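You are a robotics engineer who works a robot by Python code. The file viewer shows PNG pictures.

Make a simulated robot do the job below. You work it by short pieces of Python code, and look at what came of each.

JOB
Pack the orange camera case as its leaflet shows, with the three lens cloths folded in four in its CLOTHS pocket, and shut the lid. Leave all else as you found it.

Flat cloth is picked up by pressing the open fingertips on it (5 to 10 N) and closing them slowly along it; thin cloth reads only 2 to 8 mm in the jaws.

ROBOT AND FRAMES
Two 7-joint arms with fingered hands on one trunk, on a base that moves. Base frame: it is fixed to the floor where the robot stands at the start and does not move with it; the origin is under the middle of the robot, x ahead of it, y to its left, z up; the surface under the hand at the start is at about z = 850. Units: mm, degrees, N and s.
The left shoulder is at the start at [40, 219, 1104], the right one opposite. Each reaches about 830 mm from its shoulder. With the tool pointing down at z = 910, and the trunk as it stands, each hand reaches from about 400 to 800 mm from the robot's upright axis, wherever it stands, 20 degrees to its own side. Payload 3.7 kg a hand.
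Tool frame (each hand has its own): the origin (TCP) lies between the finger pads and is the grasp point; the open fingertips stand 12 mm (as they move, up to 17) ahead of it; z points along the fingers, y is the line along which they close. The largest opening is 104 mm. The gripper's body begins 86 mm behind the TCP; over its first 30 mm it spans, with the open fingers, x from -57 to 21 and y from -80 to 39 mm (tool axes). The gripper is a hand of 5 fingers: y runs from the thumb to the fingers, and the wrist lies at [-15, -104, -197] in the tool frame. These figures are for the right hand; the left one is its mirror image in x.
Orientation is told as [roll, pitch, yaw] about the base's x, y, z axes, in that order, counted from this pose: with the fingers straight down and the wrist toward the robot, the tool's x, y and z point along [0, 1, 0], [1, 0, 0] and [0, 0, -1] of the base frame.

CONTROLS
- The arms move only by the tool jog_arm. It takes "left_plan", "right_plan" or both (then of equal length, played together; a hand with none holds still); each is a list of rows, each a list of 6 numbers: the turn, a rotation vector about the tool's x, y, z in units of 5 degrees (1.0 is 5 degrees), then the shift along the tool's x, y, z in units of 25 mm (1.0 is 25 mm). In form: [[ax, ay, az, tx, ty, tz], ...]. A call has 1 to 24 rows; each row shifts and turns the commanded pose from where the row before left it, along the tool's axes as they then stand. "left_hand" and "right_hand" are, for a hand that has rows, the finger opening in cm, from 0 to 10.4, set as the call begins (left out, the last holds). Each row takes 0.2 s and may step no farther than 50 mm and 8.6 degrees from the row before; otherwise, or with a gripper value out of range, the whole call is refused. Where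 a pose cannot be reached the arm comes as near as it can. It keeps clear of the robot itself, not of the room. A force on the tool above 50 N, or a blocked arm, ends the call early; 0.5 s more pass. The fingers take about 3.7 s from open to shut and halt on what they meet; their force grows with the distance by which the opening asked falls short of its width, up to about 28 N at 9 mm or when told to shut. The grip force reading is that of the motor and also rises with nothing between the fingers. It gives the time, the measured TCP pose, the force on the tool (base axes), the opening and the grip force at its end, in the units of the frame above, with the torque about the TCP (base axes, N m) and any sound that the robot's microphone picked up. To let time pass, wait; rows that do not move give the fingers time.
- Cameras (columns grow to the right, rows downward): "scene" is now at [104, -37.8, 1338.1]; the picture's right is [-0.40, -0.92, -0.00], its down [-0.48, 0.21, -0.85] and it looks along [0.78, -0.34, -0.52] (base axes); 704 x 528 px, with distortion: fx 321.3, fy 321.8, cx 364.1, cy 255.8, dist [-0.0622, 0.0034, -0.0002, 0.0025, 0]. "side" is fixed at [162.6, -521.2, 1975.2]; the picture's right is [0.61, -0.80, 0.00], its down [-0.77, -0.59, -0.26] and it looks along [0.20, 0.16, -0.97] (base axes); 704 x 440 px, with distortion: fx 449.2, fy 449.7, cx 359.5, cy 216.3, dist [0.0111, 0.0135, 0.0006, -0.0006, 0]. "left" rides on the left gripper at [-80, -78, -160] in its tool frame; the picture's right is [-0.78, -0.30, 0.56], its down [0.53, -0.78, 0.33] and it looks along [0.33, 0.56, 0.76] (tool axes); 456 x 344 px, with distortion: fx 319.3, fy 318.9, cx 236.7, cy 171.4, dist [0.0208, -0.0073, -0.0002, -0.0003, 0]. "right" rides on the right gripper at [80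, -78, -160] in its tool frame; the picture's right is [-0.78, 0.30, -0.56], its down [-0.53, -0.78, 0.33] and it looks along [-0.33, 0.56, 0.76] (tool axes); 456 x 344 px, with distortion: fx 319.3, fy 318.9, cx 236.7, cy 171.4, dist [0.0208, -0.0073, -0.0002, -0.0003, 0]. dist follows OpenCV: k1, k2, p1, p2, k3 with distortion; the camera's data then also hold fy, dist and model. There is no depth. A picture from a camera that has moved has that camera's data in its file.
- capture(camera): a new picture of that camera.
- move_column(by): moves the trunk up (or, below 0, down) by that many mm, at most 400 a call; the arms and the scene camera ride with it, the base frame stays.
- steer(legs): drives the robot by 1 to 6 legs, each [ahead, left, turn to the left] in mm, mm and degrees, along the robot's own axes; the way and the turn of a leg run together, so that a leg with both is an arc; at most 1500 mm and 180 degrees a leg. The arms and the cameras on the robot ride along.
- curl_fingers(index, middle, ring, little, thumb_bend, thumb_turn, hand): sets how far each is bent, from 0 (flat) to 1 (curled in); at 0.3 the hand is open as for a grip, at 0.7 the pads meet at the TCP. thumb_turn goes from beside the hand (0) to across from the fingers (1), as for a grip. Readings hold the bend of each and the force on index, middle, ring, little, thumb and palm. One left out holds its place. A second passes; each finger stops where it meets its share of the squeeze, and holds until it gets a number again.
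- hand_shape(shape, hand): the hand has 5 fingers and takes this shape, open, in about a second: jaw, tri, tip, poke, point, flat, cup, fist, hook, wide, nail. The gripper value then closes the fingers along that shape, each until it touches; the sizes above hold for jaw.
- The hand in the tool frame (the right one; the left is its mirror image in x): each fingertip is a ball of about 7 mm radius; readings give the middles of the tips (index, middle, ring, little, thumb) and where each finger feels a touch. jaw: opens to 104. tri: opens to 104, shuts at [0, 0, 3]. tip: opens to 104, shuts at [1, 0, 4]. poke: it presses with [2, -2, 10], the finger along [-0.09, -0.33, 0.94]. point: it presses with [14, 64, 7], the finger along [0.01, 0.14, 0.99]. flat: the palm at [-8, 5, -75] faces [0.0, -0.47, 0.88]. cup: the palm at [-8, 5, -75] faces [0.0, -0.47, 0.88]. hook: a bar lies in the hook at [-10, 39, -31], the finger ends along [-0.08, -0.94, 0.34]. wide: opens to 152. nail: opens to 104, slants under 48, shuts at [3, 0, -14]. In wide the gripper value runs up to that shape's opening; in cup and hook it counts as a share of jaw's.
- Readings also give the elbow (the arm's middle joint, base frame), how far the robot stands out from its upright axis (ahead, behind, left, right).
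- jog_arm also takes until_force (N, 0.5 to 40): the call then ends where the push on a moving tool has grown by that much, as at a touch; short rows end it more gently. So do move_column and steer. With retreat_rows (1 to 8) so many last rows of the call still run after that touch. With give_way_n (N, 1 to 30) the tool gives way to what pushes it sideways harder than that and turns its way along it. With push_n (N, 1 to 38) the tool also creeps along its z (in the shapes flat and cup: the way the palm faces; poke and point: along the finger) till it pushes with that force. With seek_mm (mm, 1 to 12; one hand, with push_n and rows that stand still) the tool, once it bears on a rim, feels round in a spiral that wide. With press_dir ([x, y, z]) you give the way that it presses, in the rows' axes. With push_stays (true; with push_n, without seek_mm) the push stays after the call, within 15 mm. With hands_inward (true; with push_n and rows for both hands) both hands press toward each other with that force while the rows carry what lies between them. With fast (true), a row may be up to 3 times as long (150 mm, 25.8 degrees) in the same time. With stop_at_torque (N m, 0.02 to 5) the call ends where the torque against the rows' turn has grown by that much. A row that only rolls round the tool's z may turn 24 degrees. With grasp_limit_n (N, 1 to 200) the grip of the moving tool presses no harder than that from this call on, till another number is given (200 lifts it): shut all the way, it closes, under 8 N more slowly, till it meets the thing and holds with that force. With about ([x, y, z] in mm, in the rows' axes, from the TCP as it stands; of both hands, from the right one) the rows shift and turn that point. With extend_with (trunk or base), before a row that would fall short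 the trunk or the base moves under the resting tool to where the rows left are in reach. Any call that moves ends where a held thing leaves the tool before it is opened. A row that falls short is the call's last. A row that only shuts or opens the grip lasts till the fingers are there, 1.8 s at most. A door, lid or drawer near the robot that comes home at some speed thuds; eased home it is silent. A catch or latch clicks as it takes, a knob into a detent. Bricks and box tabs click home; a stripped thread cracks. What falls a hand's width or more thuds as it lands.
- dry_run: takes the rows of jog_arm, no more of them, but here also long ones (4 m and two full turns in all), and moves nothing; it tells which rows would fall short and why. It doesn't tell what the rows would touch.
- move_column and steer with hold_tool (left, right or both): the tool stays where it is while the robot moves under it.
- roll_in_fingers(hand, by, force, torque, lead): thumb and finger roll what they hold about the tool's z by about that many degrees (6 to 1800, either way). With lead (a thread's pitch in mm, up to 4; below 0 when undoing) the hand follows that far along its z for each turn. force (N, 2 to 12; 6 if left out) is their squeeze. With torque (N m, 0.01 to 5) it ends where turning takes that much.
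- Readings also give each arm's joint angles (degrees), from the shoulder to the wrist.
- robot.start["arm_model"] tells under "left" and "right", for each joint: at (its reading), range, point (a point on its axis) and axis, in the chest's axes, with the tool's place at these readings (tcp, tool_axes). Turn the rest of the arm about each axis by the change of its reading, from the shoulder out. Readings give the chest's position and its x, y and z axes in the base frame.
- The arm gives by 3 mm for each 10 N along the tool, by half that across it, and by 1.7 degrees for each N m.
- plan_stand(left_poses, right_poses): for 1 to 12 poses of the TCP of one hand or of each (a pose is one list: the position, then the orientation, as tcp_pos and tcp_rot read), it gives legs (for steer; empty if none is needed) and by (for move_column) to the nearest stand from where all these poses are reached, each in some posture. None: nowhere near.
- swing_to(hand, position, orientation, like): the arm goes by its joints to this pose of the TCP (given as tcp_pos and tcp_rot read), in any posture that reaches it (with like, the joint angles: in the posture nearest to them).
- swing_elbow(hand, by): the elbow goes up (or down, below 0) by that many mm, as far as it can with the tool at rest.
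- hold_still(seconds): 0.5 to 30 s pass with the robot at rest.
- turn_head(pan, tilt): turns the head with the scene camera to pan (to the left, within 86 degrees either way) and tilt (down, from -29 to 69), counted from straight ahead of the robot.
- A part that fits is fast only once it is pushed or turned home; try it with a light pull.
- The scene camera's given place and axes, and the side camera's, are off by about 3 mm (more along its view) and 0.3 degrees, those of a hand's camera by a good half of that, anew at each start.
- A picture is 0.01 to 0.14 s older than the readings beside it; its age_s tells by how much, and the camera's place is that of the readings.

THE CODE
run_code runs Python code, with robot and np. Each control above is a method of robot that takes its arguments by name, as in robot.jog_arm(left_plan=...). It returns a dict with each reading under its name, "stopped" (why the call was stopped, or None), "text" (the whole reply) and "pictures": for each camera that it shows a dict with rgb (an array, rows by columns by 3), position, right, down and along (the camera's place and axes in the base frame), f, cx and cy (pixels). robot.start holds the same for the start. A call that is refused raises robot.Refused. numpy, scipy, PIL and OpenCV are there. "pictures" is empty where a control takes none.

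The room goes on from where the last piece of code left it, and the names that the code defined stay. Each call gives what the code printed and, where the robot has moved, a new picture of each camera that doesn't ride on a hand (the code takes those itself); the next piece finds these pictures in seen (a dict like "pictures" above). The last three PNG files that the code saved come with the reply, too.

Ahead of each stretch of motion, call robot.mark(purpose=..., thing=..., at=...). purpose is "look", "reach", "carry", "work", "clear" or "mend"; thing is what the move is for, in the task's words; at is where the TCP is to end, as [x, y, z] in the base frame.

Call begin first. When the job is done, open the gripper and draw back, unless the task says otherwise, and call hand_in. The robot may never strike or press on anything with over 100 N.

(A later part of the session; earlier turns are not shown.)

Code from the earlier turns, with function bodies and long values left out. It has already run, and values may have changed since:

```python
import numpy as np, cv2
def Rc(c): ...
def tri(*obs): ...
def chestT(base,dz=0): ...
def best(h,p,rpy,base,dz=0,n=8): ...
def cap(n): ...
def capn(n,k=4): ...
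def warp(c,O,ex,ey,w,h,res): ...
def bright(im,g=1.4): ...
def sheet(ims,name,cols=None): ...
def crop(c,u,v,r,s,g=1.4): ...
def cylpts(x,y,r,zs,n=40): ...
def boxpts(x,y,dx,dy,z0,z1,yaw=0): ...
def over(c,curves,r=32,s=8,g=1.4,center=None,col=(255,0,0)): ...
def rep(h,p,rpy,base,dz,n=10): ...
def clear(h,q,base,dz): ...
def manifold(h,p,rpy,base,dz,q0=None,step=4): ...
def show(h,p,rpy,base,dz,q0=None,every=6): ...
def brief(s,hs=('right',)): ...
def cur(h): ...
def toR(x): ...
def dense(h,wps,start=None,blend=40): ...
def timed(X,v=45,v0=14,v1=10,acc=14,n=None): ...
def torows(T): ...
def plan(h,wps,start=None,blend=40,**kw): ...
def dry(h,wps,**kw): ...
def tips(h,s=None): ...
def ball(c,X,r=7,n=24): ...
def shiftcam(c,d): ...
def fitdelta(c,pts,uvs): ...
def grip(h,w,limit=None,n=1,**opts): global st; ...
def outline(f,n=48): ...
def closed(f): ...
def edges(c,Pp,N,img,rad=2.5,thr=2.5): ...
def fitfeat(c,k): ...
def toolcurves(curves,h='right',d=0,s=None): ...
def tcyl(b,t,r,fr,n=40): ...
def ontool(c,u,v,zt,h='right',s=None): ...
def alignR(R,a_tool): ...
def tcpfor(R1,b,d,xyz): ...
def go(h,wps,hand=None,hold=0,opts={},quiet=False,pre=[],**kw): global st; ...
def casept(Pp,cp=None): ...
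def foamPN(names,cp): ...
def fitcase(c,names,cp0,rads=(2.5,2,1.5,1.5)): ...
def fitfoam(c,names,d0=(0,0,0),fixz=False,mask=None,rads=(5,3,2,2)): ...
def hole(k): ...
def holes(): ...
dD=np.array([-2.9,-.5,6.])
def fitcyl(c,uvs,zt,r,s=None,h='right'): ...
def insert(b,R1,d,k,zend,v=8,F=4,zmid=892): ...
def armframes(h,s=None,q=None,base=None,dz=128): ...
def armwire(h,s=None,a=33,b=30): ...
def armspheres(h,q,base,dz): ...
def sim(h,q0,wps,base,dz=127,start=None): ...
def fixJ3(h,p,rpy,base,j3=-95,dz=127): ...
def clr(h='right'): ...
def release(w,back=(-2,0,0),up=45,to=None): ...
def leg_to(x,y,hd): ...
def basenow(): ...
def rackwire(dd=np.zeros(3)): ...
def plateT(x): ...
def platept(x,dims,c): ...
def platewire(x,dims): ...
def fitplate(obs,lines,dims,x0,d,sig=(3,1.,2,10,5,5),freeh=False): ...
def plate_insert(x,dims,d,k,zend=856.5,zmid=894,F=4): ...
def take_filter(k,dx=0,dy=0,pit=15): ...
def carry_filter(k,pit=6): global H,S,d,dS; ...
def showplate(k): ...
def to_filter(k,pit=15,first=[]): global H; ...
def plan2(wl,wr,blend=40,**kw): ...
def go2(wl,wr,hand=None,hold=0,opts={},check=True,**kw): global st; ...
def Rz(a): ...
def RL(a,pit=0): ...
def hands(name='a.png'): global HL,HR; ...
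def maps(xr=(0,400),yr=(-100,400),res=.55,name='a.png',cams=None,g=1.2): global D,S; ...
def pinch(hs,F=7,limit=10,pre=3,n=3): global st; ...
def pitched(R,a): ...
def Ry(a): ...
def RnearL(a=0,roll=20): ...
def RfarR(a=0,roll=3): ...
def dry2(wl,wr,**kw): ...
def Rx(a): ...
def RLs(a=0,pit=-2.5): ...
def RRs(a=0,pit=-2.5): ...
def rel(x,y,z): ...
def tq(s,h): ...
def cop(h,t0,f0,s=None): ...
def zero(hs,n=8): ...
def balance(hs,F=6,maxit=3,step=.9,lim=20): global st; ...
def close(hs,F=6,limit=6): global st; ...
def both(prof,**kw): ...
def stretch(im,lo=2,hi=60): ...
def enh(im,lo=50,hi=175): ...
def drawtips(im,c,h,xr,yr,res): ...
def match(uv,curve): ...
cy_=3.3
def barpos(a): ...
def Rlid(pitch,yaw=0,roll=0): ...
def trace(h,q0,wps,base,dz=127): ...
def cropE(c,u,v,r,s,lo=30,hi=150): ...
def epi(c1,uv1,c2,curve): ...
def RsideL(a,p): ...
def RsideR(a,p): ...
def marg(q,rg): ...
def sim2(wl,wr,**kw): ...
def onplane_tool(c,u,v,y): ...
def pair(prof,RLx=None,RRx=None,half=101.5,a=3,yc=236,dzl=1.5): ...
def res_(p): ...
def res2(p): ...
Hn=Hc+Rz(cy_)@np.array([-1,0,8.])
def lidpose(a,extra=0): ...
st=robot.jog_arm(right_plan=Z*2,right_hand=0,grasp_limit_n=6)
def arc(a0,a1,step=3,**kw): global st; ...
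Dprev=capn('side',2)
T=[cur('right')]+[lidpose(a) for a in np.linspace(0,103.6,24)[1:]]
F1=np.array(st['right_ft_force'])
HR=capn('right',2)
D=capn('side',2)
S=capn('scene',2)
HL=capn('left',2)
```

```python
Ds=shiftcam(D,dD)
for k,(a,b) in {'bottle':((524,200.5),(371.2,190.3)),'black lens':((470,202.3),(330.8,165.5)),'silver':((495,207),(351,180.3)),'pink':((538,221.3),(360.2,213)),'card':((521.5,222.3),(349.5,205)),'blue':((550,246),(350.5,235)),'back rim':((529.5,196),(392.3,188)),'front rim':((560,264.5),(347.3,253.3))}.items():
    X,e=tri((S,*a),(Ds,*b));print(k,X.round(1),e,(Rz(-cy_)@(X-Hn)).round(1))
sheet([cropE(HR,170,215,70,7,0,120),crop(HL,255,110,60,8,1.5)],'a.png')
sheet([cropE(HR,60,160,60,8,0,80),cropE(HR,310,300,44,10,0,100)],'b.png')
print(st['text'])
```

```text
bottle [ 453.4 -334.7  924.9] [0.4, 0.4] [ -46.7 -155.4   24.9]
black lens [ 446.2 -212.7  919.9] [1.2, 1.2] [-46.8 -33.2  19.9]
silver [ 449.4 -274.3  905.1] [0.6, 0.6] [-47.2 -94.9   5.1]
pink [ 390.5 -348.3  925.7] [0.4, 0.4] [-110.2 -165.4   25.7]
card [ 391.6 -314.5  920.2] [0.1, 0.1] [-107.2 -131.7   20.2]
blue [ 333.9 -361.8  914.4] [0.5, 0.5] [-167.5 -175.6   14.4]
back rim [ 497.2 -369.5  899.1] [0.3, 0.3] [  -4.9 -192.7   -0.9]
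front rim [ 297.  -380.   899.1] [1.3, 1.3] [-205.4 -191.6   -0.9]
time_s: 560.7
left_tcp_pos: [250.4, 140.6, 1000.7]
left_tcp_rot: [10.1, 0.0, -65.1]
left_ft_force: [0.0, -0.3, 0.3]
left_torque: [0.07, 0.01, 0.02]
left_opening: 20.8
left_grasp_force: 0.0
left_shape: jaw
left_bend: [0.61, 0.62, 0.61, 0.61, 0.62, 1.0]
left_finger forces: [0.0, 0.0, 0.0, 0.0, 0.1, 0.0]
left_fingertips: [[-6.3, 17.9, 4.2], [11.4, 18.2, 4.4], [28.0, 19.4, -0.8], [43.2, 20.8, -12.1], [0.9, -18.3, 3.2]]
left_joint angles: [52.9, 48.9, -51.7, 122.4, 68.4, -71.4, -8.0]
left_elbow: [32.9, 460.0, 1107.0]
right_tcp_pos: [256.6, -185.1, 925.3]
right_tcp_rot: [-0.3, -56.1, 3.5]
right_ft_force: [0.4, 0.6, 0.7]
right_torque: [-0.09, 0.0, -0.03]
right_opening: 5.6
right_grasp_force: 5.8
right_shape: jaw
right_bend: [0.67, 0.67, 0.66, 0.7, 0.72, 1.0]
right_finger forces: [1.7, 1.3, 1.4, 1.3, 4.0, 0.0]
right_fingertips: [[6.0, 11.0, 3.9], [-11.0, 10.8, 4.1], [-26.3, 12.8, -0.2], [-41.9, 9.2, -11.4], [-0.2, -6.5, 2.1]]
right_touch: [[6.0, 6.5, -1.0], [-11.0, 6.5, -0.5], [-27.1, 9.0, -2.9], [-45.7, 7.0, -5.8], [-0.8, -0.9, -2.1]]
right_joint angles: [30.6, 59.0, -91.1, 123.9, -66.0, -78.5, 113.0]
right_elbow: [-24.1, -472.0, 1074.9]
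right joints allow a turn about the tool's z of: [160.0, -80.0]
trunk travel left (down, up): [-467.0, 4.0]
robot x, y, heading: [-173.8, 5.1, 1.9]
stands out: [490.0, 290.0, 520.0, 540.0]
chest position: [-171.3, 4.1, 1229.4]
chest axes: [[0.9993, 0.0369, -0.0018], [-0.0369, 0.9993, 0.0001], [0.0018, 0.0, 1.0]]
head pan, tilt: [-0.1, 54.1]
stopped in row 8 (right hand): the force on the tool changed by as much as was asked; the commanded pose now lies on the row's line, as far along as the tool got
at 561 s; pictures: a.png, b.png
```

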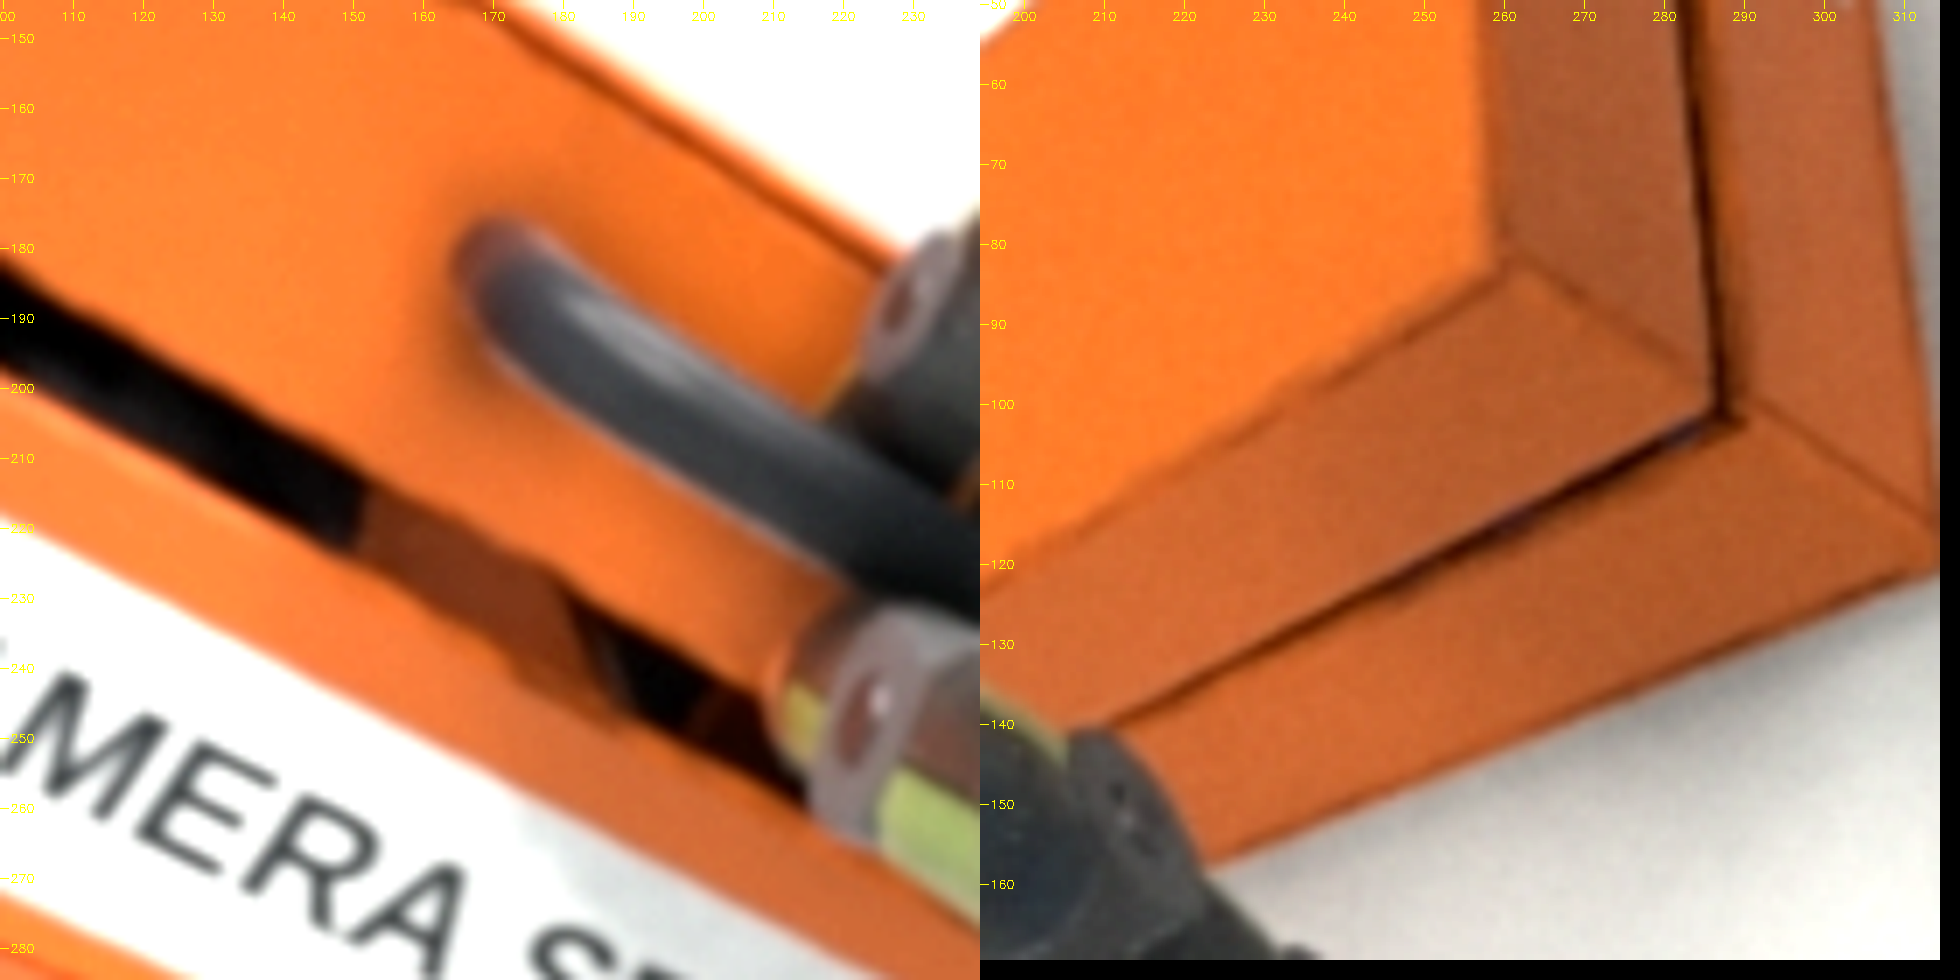

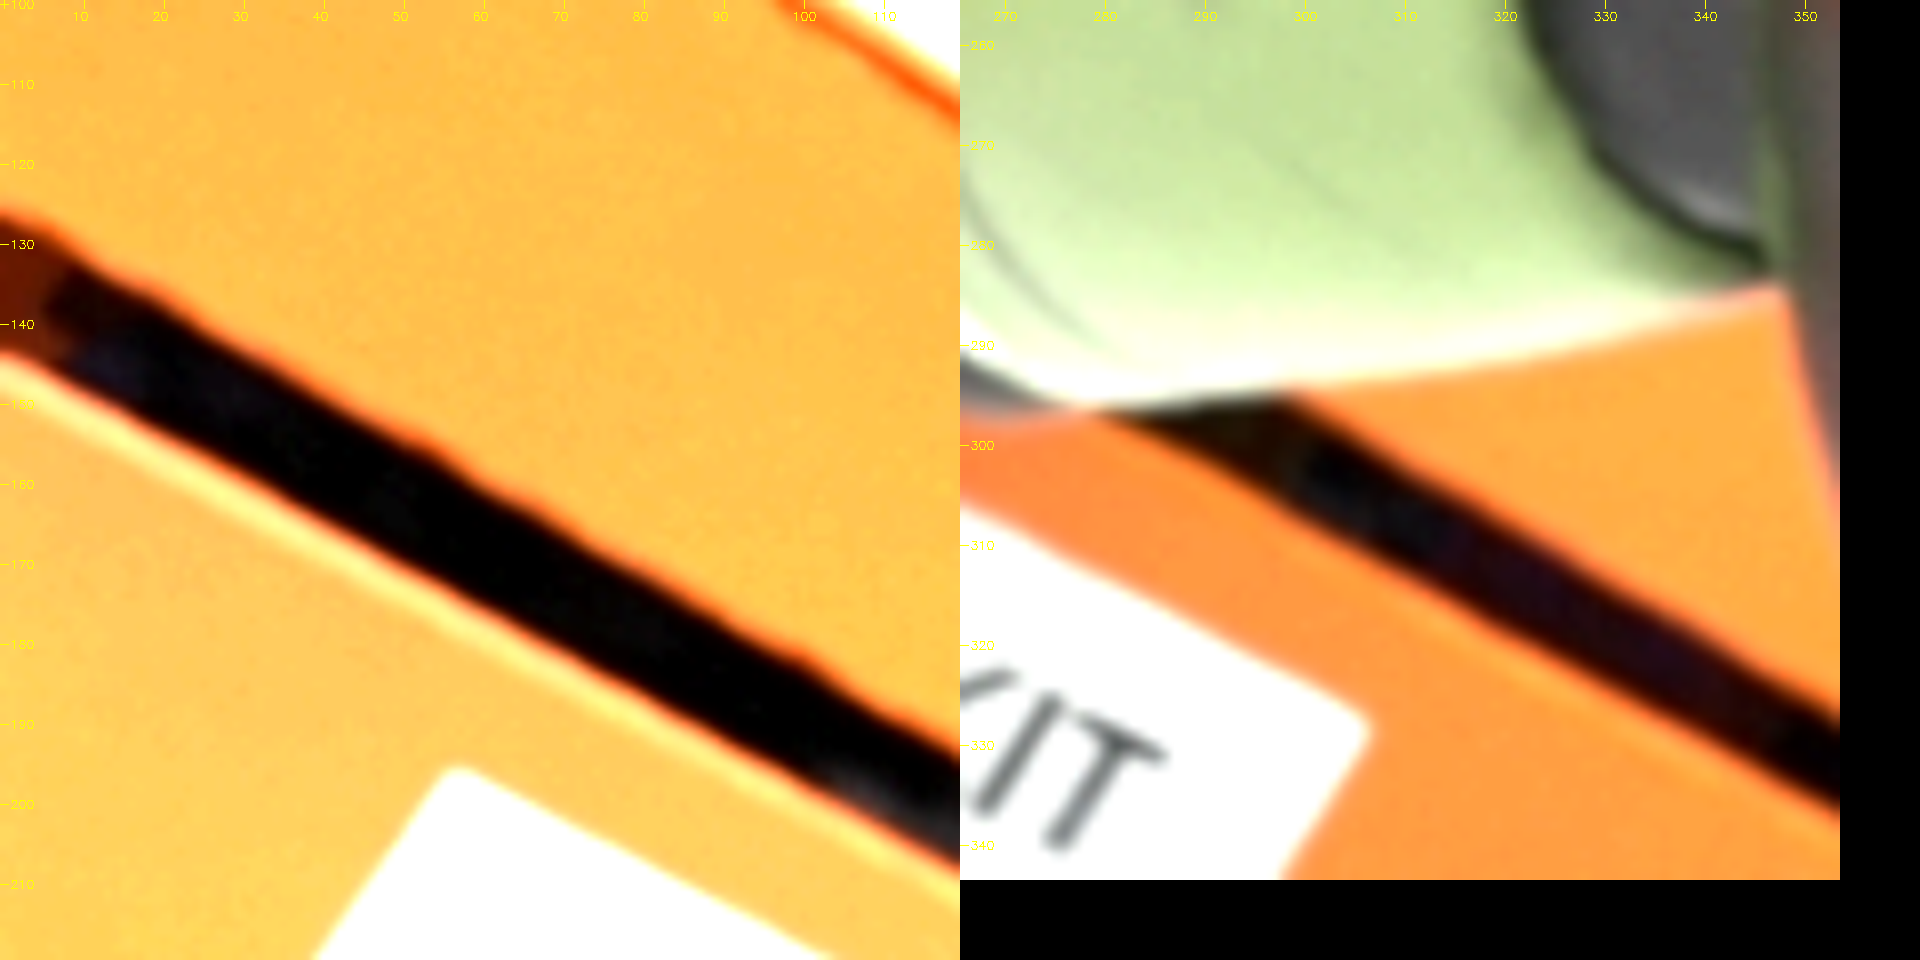

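```python
p,R=cur('right')
T=[(p,R)]+[(p+np.array([-.08*k,0,-2.*k]),R) for k in range(1,9)]
st=robot.jog_arm(right_plan=torows(T),until_force=10,grasp_limit_n=14);brief(st);print(st['right_fingertips'],st['right_torque'],st.get('right_touch'))
HR=capn('right',2);D=capn('side',2);S=capn('scene',2);HL=capn('left',2)
sheet([cv2.resize(bright(c['rgb'],1.3),None,fx=2,fy=2,interpolation=cv2.INTER_CUBIC) for c in (HL,HR)],'b.png')
```

```text
t 562.8 stopped: None base [-173.8, 5.2, 1.9] chest [-172.0, 4.7, 1229.7]
  right [256.3, -185.2, 913.4] [-0.9, -56.5, 3.9] F [1.4, 0.7, 8.2] open 3.6 grip 13.6 
    q [29.5, 57.9, -91.2, 121.3, -67.7, -78.7, 114.4] el [-25.1, -468.0, 1068.2] ff [6.8, 2.8, 2.8, 5.8, 8.2, 0.0]
   ["right joints allow a turn about the tool's z of: [170.0, -280.0]", 'heard: click']
[[6.7, 9.9, 4.4], [-10.8, 10.4, 4.1], [-27.0, 14.3, 0.0], [-42.4, 11.2, -11.9], [0.5, -3.4, 0.3]] [-0.29, 0.02, -0.03] [[6.9, 8.6, -2.4], [-11.2, 8.2, -0.6], [-26.7, 9.8, -2.3], [-42.6, 9.3, -7.1], [-0.5, 0.8, -2.5]]
at 563 s; pictures: scene, side, b.png
```

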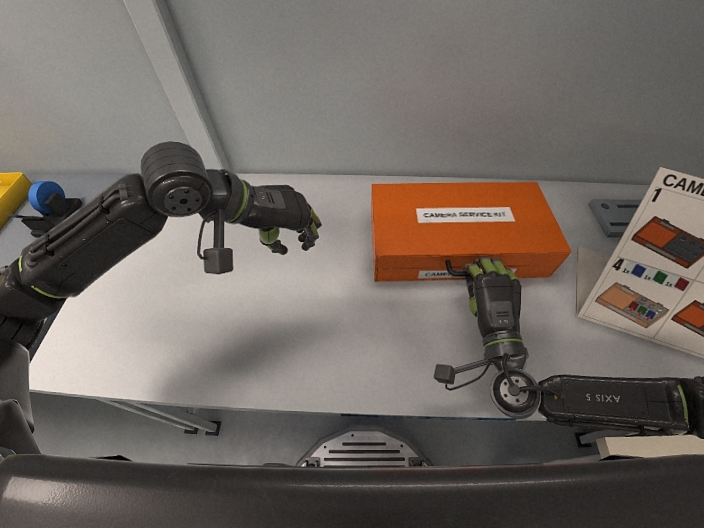

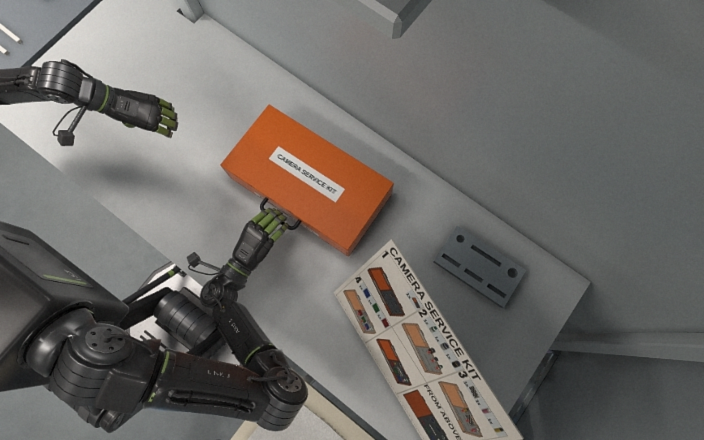

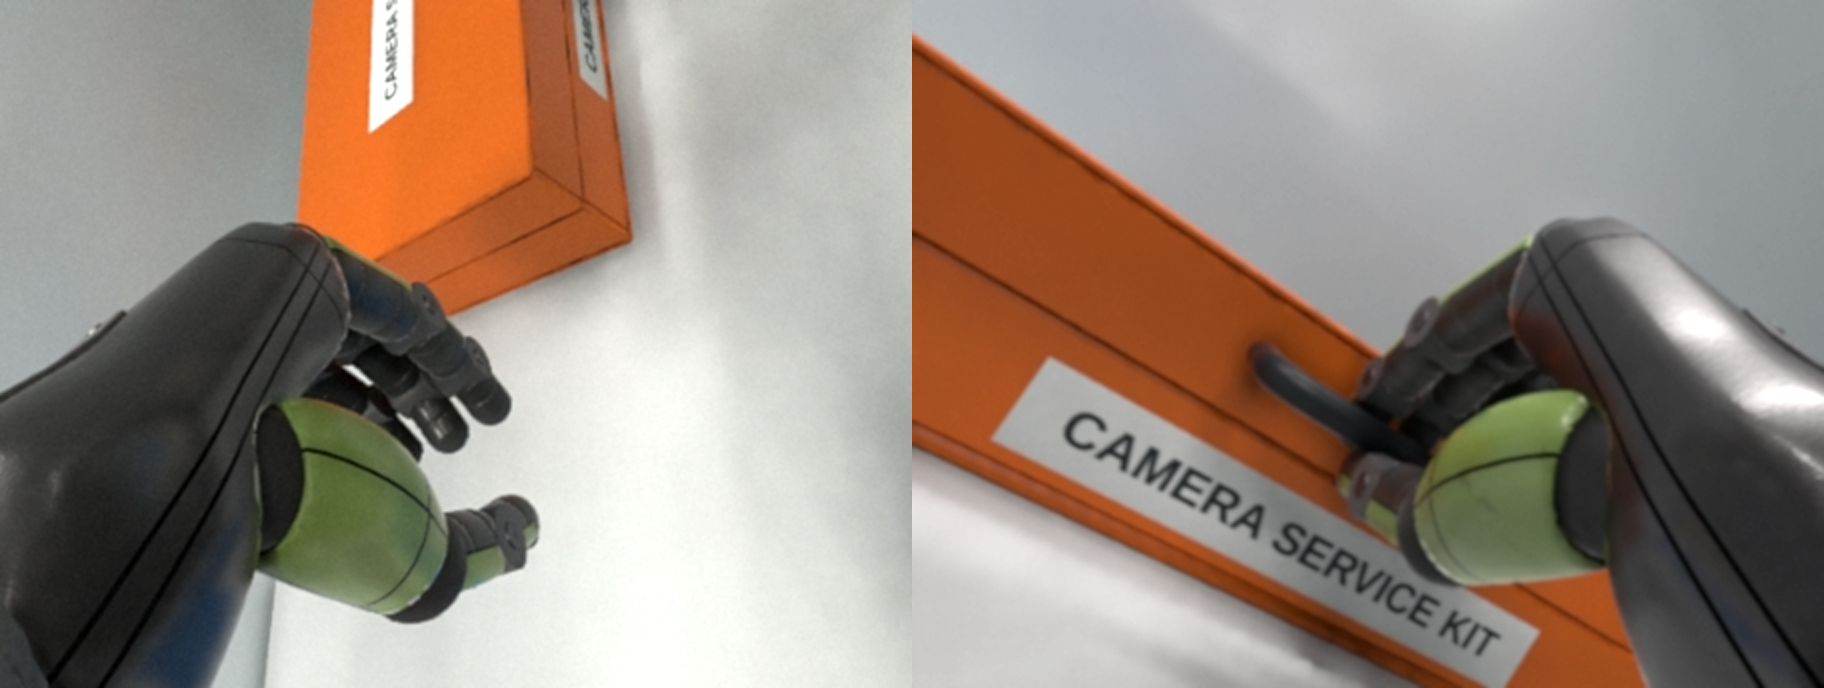

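```python
Pend=np.array([175.,-205,1010])
robot.mark(purpose='clear',thing="handle of the shut case",at=[float(x) for x in Pend])
p,R=cur('right')
T=[(p,R),(p+np.array([0,0,1.5]),R),(p+np.array([0,0,3.]),R),(p+np.array([0,0,4.]),R),(p+np.array([0,0,4.5]),R)]
st=robot.jog_arm(right_plan=torows(T),right_hand=2.8);brief(st);print(st['right_fingertips'])
p,R=cur('right')
wps=[(p-40*R[:,2],R),(Pend,Rlid(42))]
dry('right',wps)
HR=capn('right',2);sheet([crop(HR,220,225,90,5,1.5)],'a.png')
```

```text
t 564.1 stopped: None base [-173.8, 5.1, 1.9] chest [-171.5, 3.9, 1229.6]
  right [255.3, -185.2, 913.2] [0.0, -56.1, 3.2] F [-0.9, 0.0, 0.3] open 27.2 grip 0.1 
    q [29.4, 58.1, -91.2, 121.7, -67.3, -78.6, 114.5] el [-26.1, -469.0, 1069.1] ff [0.0, 0.0, 0.0, 0.1, 0.0, 0.0]
   ["right joints allow a turn about the tool's z of: [170.0, -280.0]"]
[[5.9, 20.2, 3.7], [-11.0, 21.2, 4.2], [-27.4, 21.8, 0.0], [-43.1, 24.4, -12.6], [-0.6, -20.9, 3.3]]
5 rows: right hand would fall short: row 4, 5 (row 4: joint 4 at its end (1 is at the shoulder); short by 27.0 mm and 4.0 degrees; the last pose is in reach with the trunk moved by -350.0 mm; with extend_with the robot looks for a place from which the rows are in reach)
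right fingertips at the last pose, as now bent (base frame): [[193.0, -198.0, 1021.0], [194.0, -215.0, 1021.0], [193.0, -231.0, 1025.0], [187.0, -246.0, 1035.0], [162.0, -206.0, 994.0]]
at 564 s; pictures: scene, side, a.png
```

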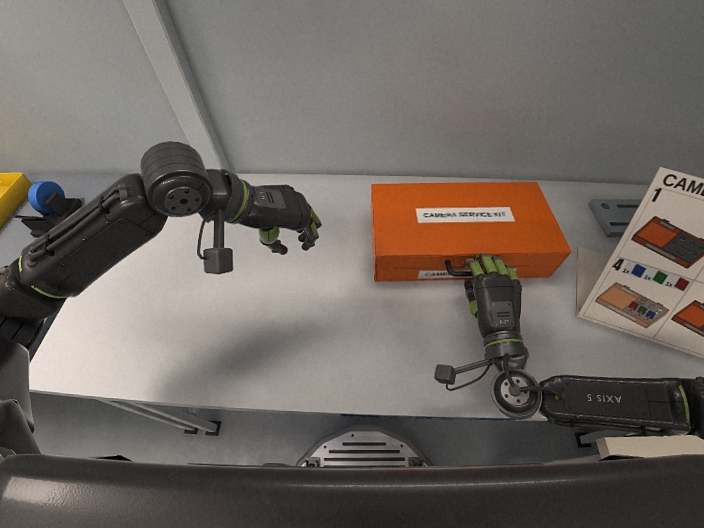

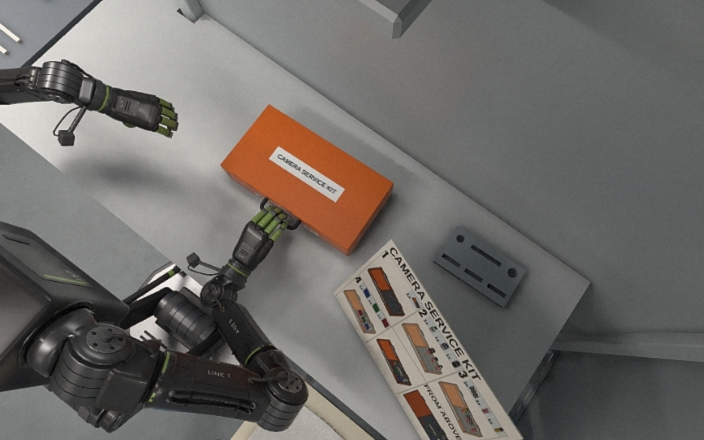

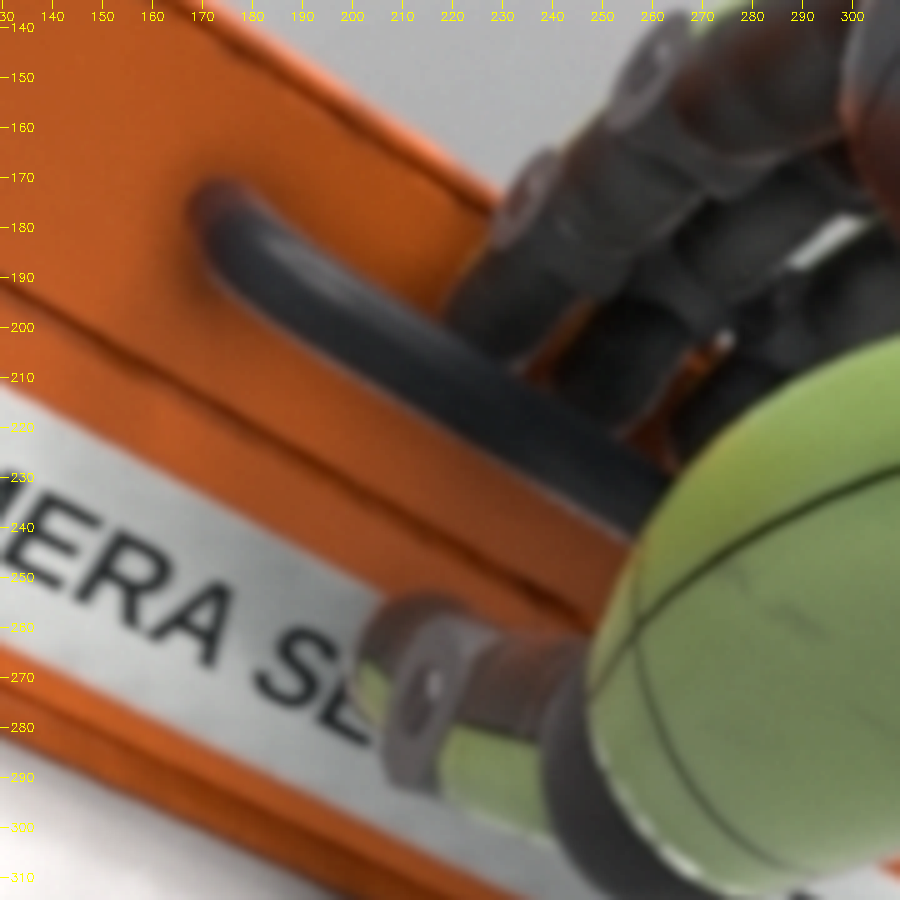

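```python
ok=None
for Pend,Re in [(np.array([190.,-185,1000]),Rlid(34)),(np.array([200.,-185,1010]),Rlid(30)),(np.array([215.,-185,1025]),Rlid(30)),(np.array([230.,-185,1045]),Rlid(30))]:
    wps=[(p-40*R[:,2]+5*R[:,1],R),(Pend,Re)]
    rows=torows(plan('right',wps,v=28,v0=10,blend=18))
    t=robot.dry_run(right_plan=rows)['text'];print(Pend,len(rows),t)
    if 'every row is in reach' in t: ok=wps;break
if ok:
    robot.mark(purpose='clear',thing="the shut camera case",at=[float(x) for x in Pend])
    go('right',ok,v=28,v0=10,blend=18)
    HR=capn('right',2);D=capn('side',3);S=capn('scene',3);HL=capn('left',2)
    sheet([cv2.resize(bright(c['rgb'],1.3),None,fx=2,fy=2,interpolation=cv2.INTER_CUBIC) for c in (HL,HR)],'b.png')
    sheet([crop(S,470,235,110,4,1.3),crop(D,310,180,110,4,1.3)],'a.png')
```

```text
[ 190. -185. 1000.] 7 right hand would fall short: row 5, 6, 7 (row 5: joint 4 at its end (1 is at the shoulder); short by 12.0 mm and 4.0 degrees; the last pose is in reach with the trunk moved by -350.0 mm; with extend_with the robot looks for a place from which the rows are in reach)
right fingertips at the last pose, as now bent (base frame): [[209.0, -178.0, 1009.0], [210.0, -195.0, 1009.0], [210.0, -211.0, 1013.0], [206.0, -226.0, 1024.0], [175.0, -186.0, 986.0]]
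[ 200. -185. 1010.] 8 right hand would fall short: row 5, 6, 7, 8 (row 5: joint 4 at its end (1 is at the shoulder); short by 9.0 mm and 2.0 degrees; the last pose is in reach with the trunk moved by -300.0 mm; with extend_with the robot looks for a place from which the rows are in reach)
right fingertips at the last pose, as now bent (base frame): [[220.0, -178.0, 1018.0], [221.0, -195.0, 1018.0], [221.0, -211.0, 1022.0], [217.0, -226.0, 1033.0], [184.0, -186.0, 997.0]]
[ 215. -185. 1025.] 8 right hand would fall short: row 5, 6, 7, 8 (row 5: joint 4 at its end (1 is at the shoulder); short by 10.0 mm and 3.0 degrees; the last pose is in reach with the trunk moved by -300.0 mm; with extend_with the robot looks for a place from which the rows are in reach)
right fingertips at the last pose, as now bent (base frame): [[235.0, -178.0, 1032.0], [236.0, -195.0, 1032.0], [236.0, -211.0, 1036.0], [232.0, -226.0, 1048.0], [199.0, -186.0, 1012.0]]
[ 230. -185. 1045.] 8 right hand would fall short: row 5, 6, 7, 8 (row 5: joint 4 at its end (1 is at the shoulder); short by 15.0 mm and 3.0 degrees; the last pose is in reach with the trunk moved by -250.0 mm; with extend_with the robot looks for a place from which the rows are in reach)
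right fingertips at the last pose, as now bent (base frame): [[250.0, -178.0, 1053.0], [251.0, -195.0, 1053.0], [251.0, -211.0, 1057.0], [247.0, -226.0, 1068.0], [213.0, -186.0, 1032.0]]
at 564 s; pictures: scene, side
```

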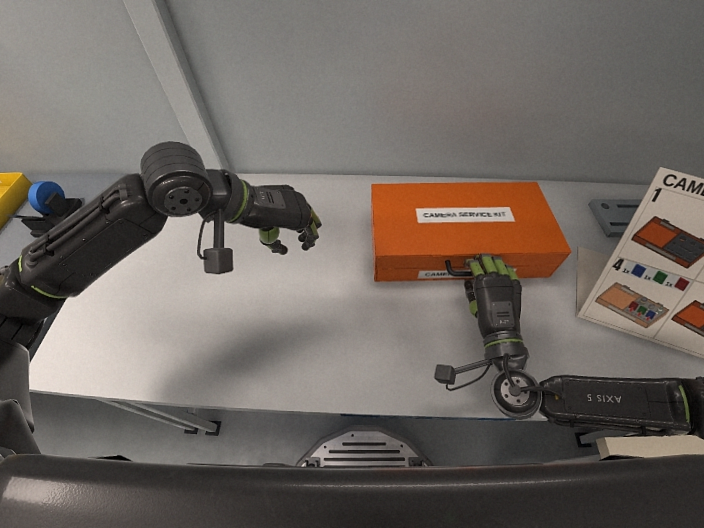

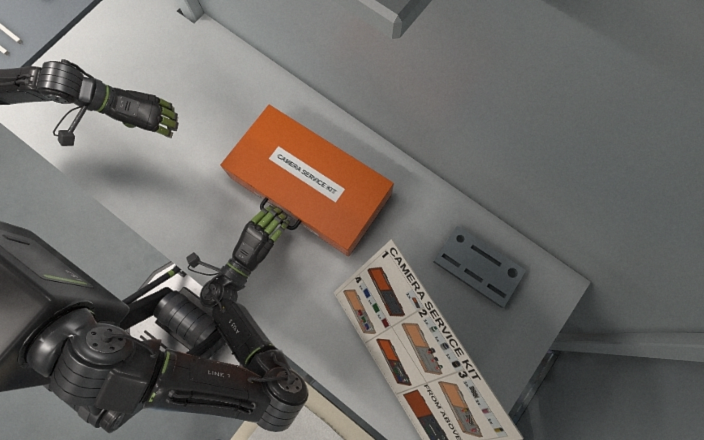

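```python
ok=None
for Pend,Re in [(np.array([165.,-150,950]),Rlid(42)),(np.array([170.,-130,955]),Rlid(42)),(np.array([175.,-110,960]),Rlid(40)),(np.array([185.,-110,960]),Rlid(40)),(np.array([290.,-185,1080]),Rlid(38))]:
    wps=[(p-40*R[:,2]+5*R[:,1],R),(Pend,Re)]
    rows=torows(plan('right',wps,v=28,v0=10,blend=18))
    t=robot.dry_run(right_plan=rows)['text'];print(Pend,len(rows),t)
    if 'every row is in reach' in t: ok=wps;break
if ok:
    robot.mark(purpose='clear',thing="the shut camera case",at=[float(x) for x in Pend])
    go('right',ok,v=28,v0=10,blend=18)
    HR=capn('right',2);D=capn('side',3);S=capn('scene',3);HL=capn('left',2)
    sheet([cv2.resize(bright(c['rgb'],1.3),None,fx=2,fy=2,interpolation=cv2.INTER_CUBIC) for c in (HL,HR)],'b.png')
    sheet([crop(S,470,235,110,4,1.3),crop(D,310,180,110,4,1.3)],'a.png')
```

```text
[ 165. -150.  950.] 6 right hand would fall short: row 6 (row 6: joint 4 at its end (1 is at the shoulder); short by 8.0 mm and 2.0 degrees; the last pose is in reach with the trunk moved by -450.0 mm; with extend_with the robot looks for a place from which the rows are in reach)
right fingertips at the last pose, as now bent (base frame): [[183.0, -143.0, 962.0], [184.0, -160.0, 962.0], [183.0, -176.0, 965.0], [178.0, -191.0, 975.0], [152.0, -151.0, 934.0]]
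[ 170. -130.  955.] 6 right hand would fall short: row 6 (row 6: joint 4 at its end (1 is at the shoulder); short by 6.0 mm and 1.0 degrees; the last pose is in reach with the trunk moved by -400.0 mm; with extend_with the robot looks for a place from which the rows are in reach)
right fingertips at the last pose, as now bent (base frame): [[188.0, -123.0, 967.0], [189.0, -140.0, 967.0], [188.0, -156.0, 970.0], [182.0, -171.0, 980.0], [157.0, -131.0, 939.0]]
[ 175. -110.  960.] 6 right hand would fall short: row 6 (row 6: joint 4 at its end (1 is at the shoulder); short by 11.0 mm and 2.0 degrees; the last pose is in reach with the trunk moved by -400.0 mm; with extend_with the robot looks for a place from which the rows are in reach)
right fingertips at the last pose, as now bent (base frame): [[194.0, -103.0, 971.0], [195.0, -120.0, 971.0], [194.0, -136.0, 975.0], [188.0, -151.0, 985.0], [161.0, -111.0, 945.0]]
[ 185. -110.  960.] 6 right hand would fall short: row 6 (row 6: joint 4 at its end (1 is at the shoulder); short by 3.0 mm and 1.0 degrees; the last pose is in reach with the trunk moved by -400.0 mm; with extend_with the robot looks for a place from which the rows are in reach)
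right fingertips at the last pose, as now bent (base frame): [[204.0, -103.0, 971.0], [205.0, -120.0, 971.0], [204.0, -136.0, 975.0], [198.0, -151.0, 985.0], [171.0, -111.0, 945.0]]
[ 290. -185. 1080.] 8 right hand would fall short: row 6, 7, 8 (row 6: joint 4 at its end (1 is at the shoulder); short by 25.0 mm and 3.0 degrees; the last pose is in reach with the trunk moved by -150.0 mm; with extend_with the robot looks for a place from which the rows are in reach)
right fingertips at the last pose, as now bent (base frame): [[308.0, -178.0, 1091.0], [309.0, -195.0, 1091.0], [309.0, -211.0, 1094.0], [304.0, -226.0, 1105.0], [275.0, -186.0, 1066.0]]
at 564 s; pictures: scene, side
```

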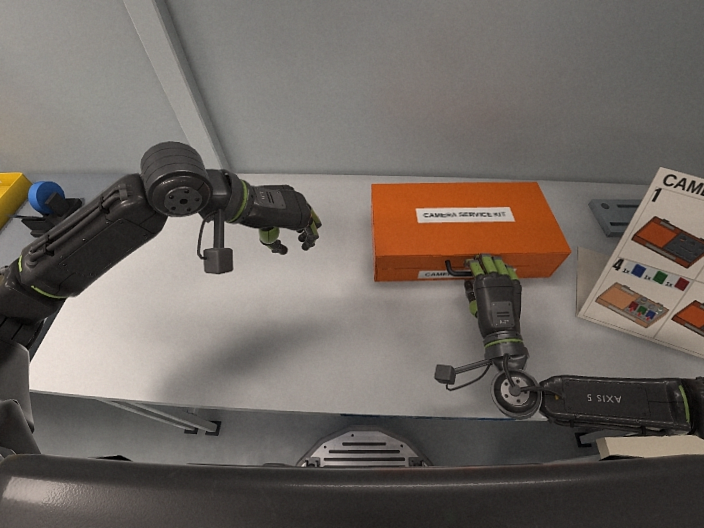

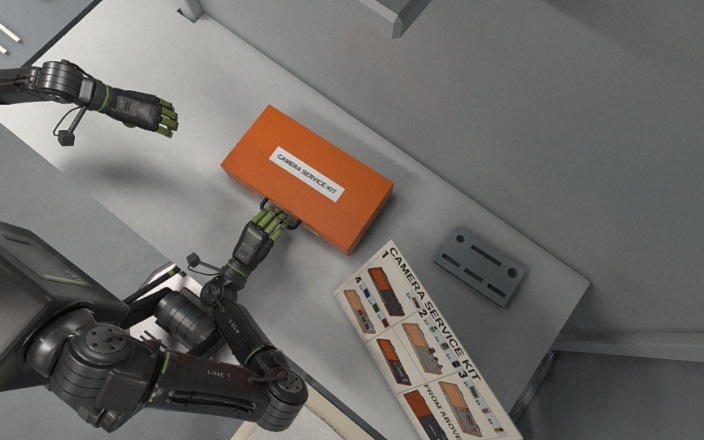

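```python
ok=None
for Pend,Re in [(np.array([150.,-180,942]),Rlid(54,10)),(np.array([160.,-180,942]),Rlid(54)),(np.array([165.,-175,945]),Rlid(50,20)),(np.array([175.,-180,945]),Rlid(52)),(np.array([190.,-185,945]),Rlid(52))]:
    wps=[(p-36*R[:,2]+5*R[:,1],R),(Pend,Re)]
    rows=torows(plan('right',wps,v=25,v0=10,blend=15))
    t=robot.dry_run(right_plan=rows)['text'];print(Pend,len(rows),t)
    if 'every row is in reach' in t: ok=wps;break
if ok:
    b0,dz0=basenow();print(trace('right',st['right_joint angles'],ok,b0,dz0))
    robot.mark(purpose='clear',thing="the shut camera case",at=[float(x) for x in Pend])
    go('right',ok,v=25,v0=10,blend=15)
    HR=capn('right',2);D=capn('side',3);S=capn('scene',3);HL=capn('left',2)
    sheet([cv2.resize(bright(c['rgb'],1.3),None,fx=2,fy=2,interpolation=cv2.INTER_CUBIC) for c in (HL,HR)],'b.png')
    sheet([crop(S,470,235,110,4,1.3),crop(D,310,180,110,4,1.3)],'a.png')
```

```text
[ 150. -180.  942.] 6 every row is in reach
right fingertips at the last pose, as now bent (base frame): [[164.0, -169.0, 956.0], [167.0, -186.0, 958.0], [167.0, -202.0, 964.0], [161.0, -217.0, 974.0], [141.0, -184.0, 924.0]]
[(array([ 28.,  61., -92., 129., -69., -81., 112.]), array([192., 251.]), np.float64(0.2), array([ -36., -478., 1081.]), array([   8., -214.,  961.])), (array([  22.,   67., -100.,  137.,  -80.,  -83.,  102.]), array([204., 282.]), np.float64(0.0), array([ -64., -494., 1096.]), array([ -66., -225.,  977.]))]
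t 566.4 stopped: None base [-173.8, 5.2, 1.9] chest [-171.9, 3.7, 1229.9]
  right [150.5, -179.8, 942.7] [-13.6, -53.2, 20.1] F [-0.6, 0.0, 0.1] open 27.6 grip 0.0 
    q [21.5, 66.4, -99.6, 137.2, -80.2, -82.9, 102.0] el [-65.0, -494.0, 1094.1] ff [0.0, 0.0, 0.1, 0.0, 0.0, 0.0]
   ["right joints allow a turn about the tool's z of: [130.0, -60.0]"]
   err [0.5 0.2 0.7] 6 rows
at 566 s; pictures: scene, side, b.png, a.png
```

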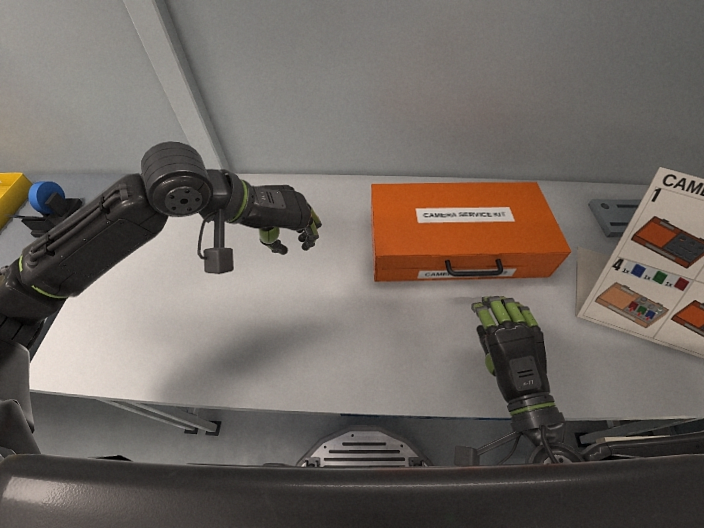

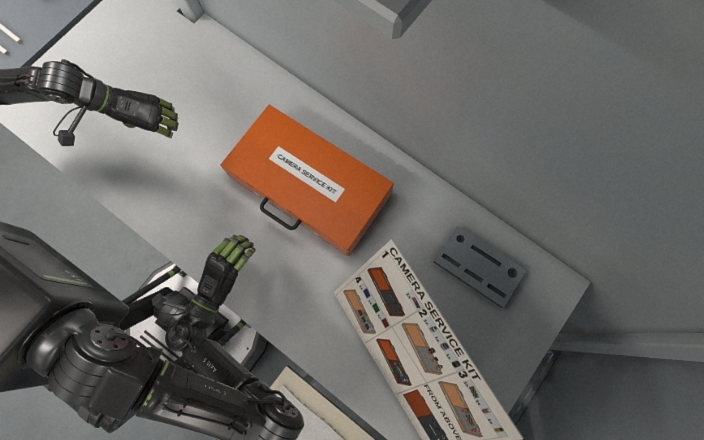

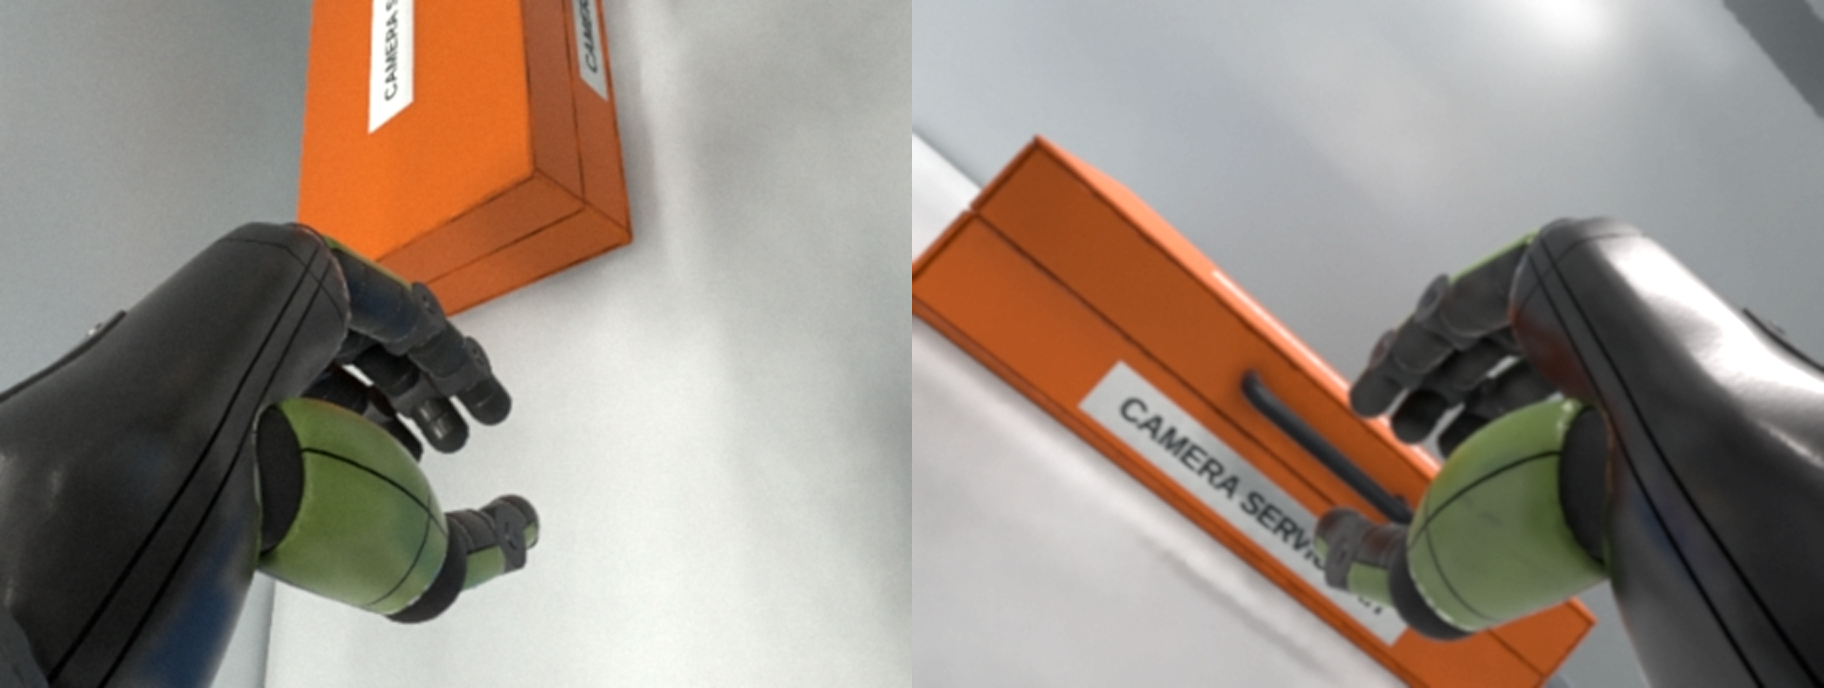

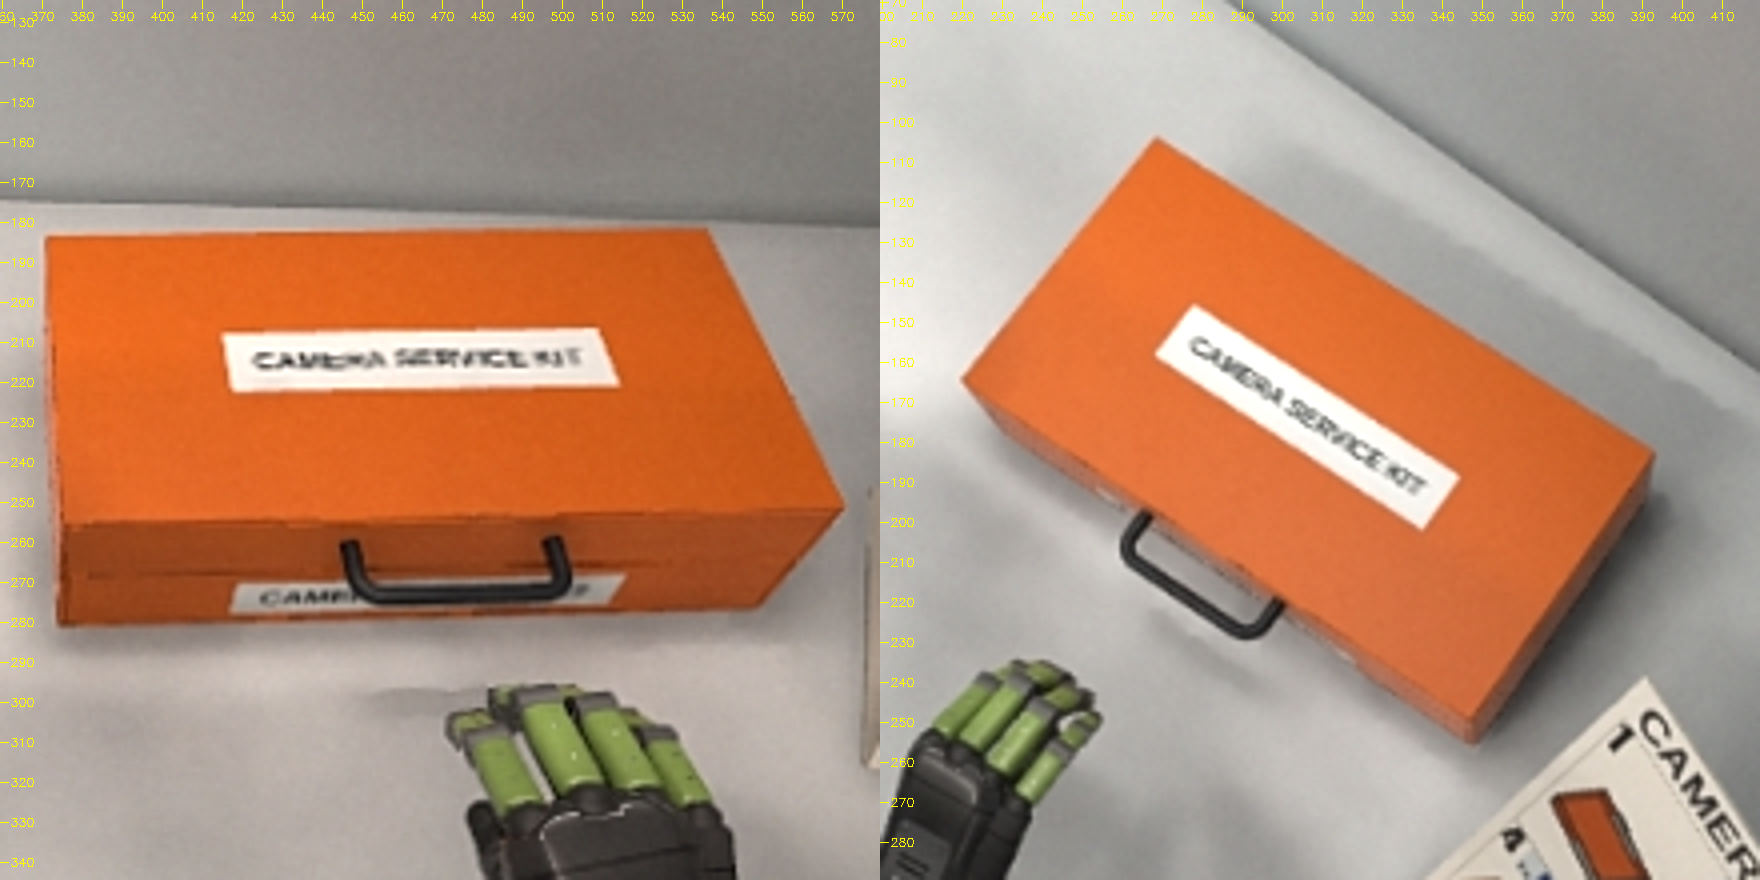

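```python
D0=robot.start['pictures']['side']
A=bright(D0['rgb'],1.2);B=bright(D['rgb'],1.2)
mix=np.dstack([cv2.cvtColor(A,cv2.COLOR_RGB2GRAY),cv2.cvtColor(B,cv2.COLOR_RGB2GRAY),cv2.cvtColor(B,cv2.COLOR_RGB2GRAY)])
sheet([cv2.resize(x,None,fx=1.3,fy=1.3,interpolation=cv2.INTER_CUBIC) for x in (A,mix)],'a.png')
```

```text
at 566 s; pictures: a.png
```

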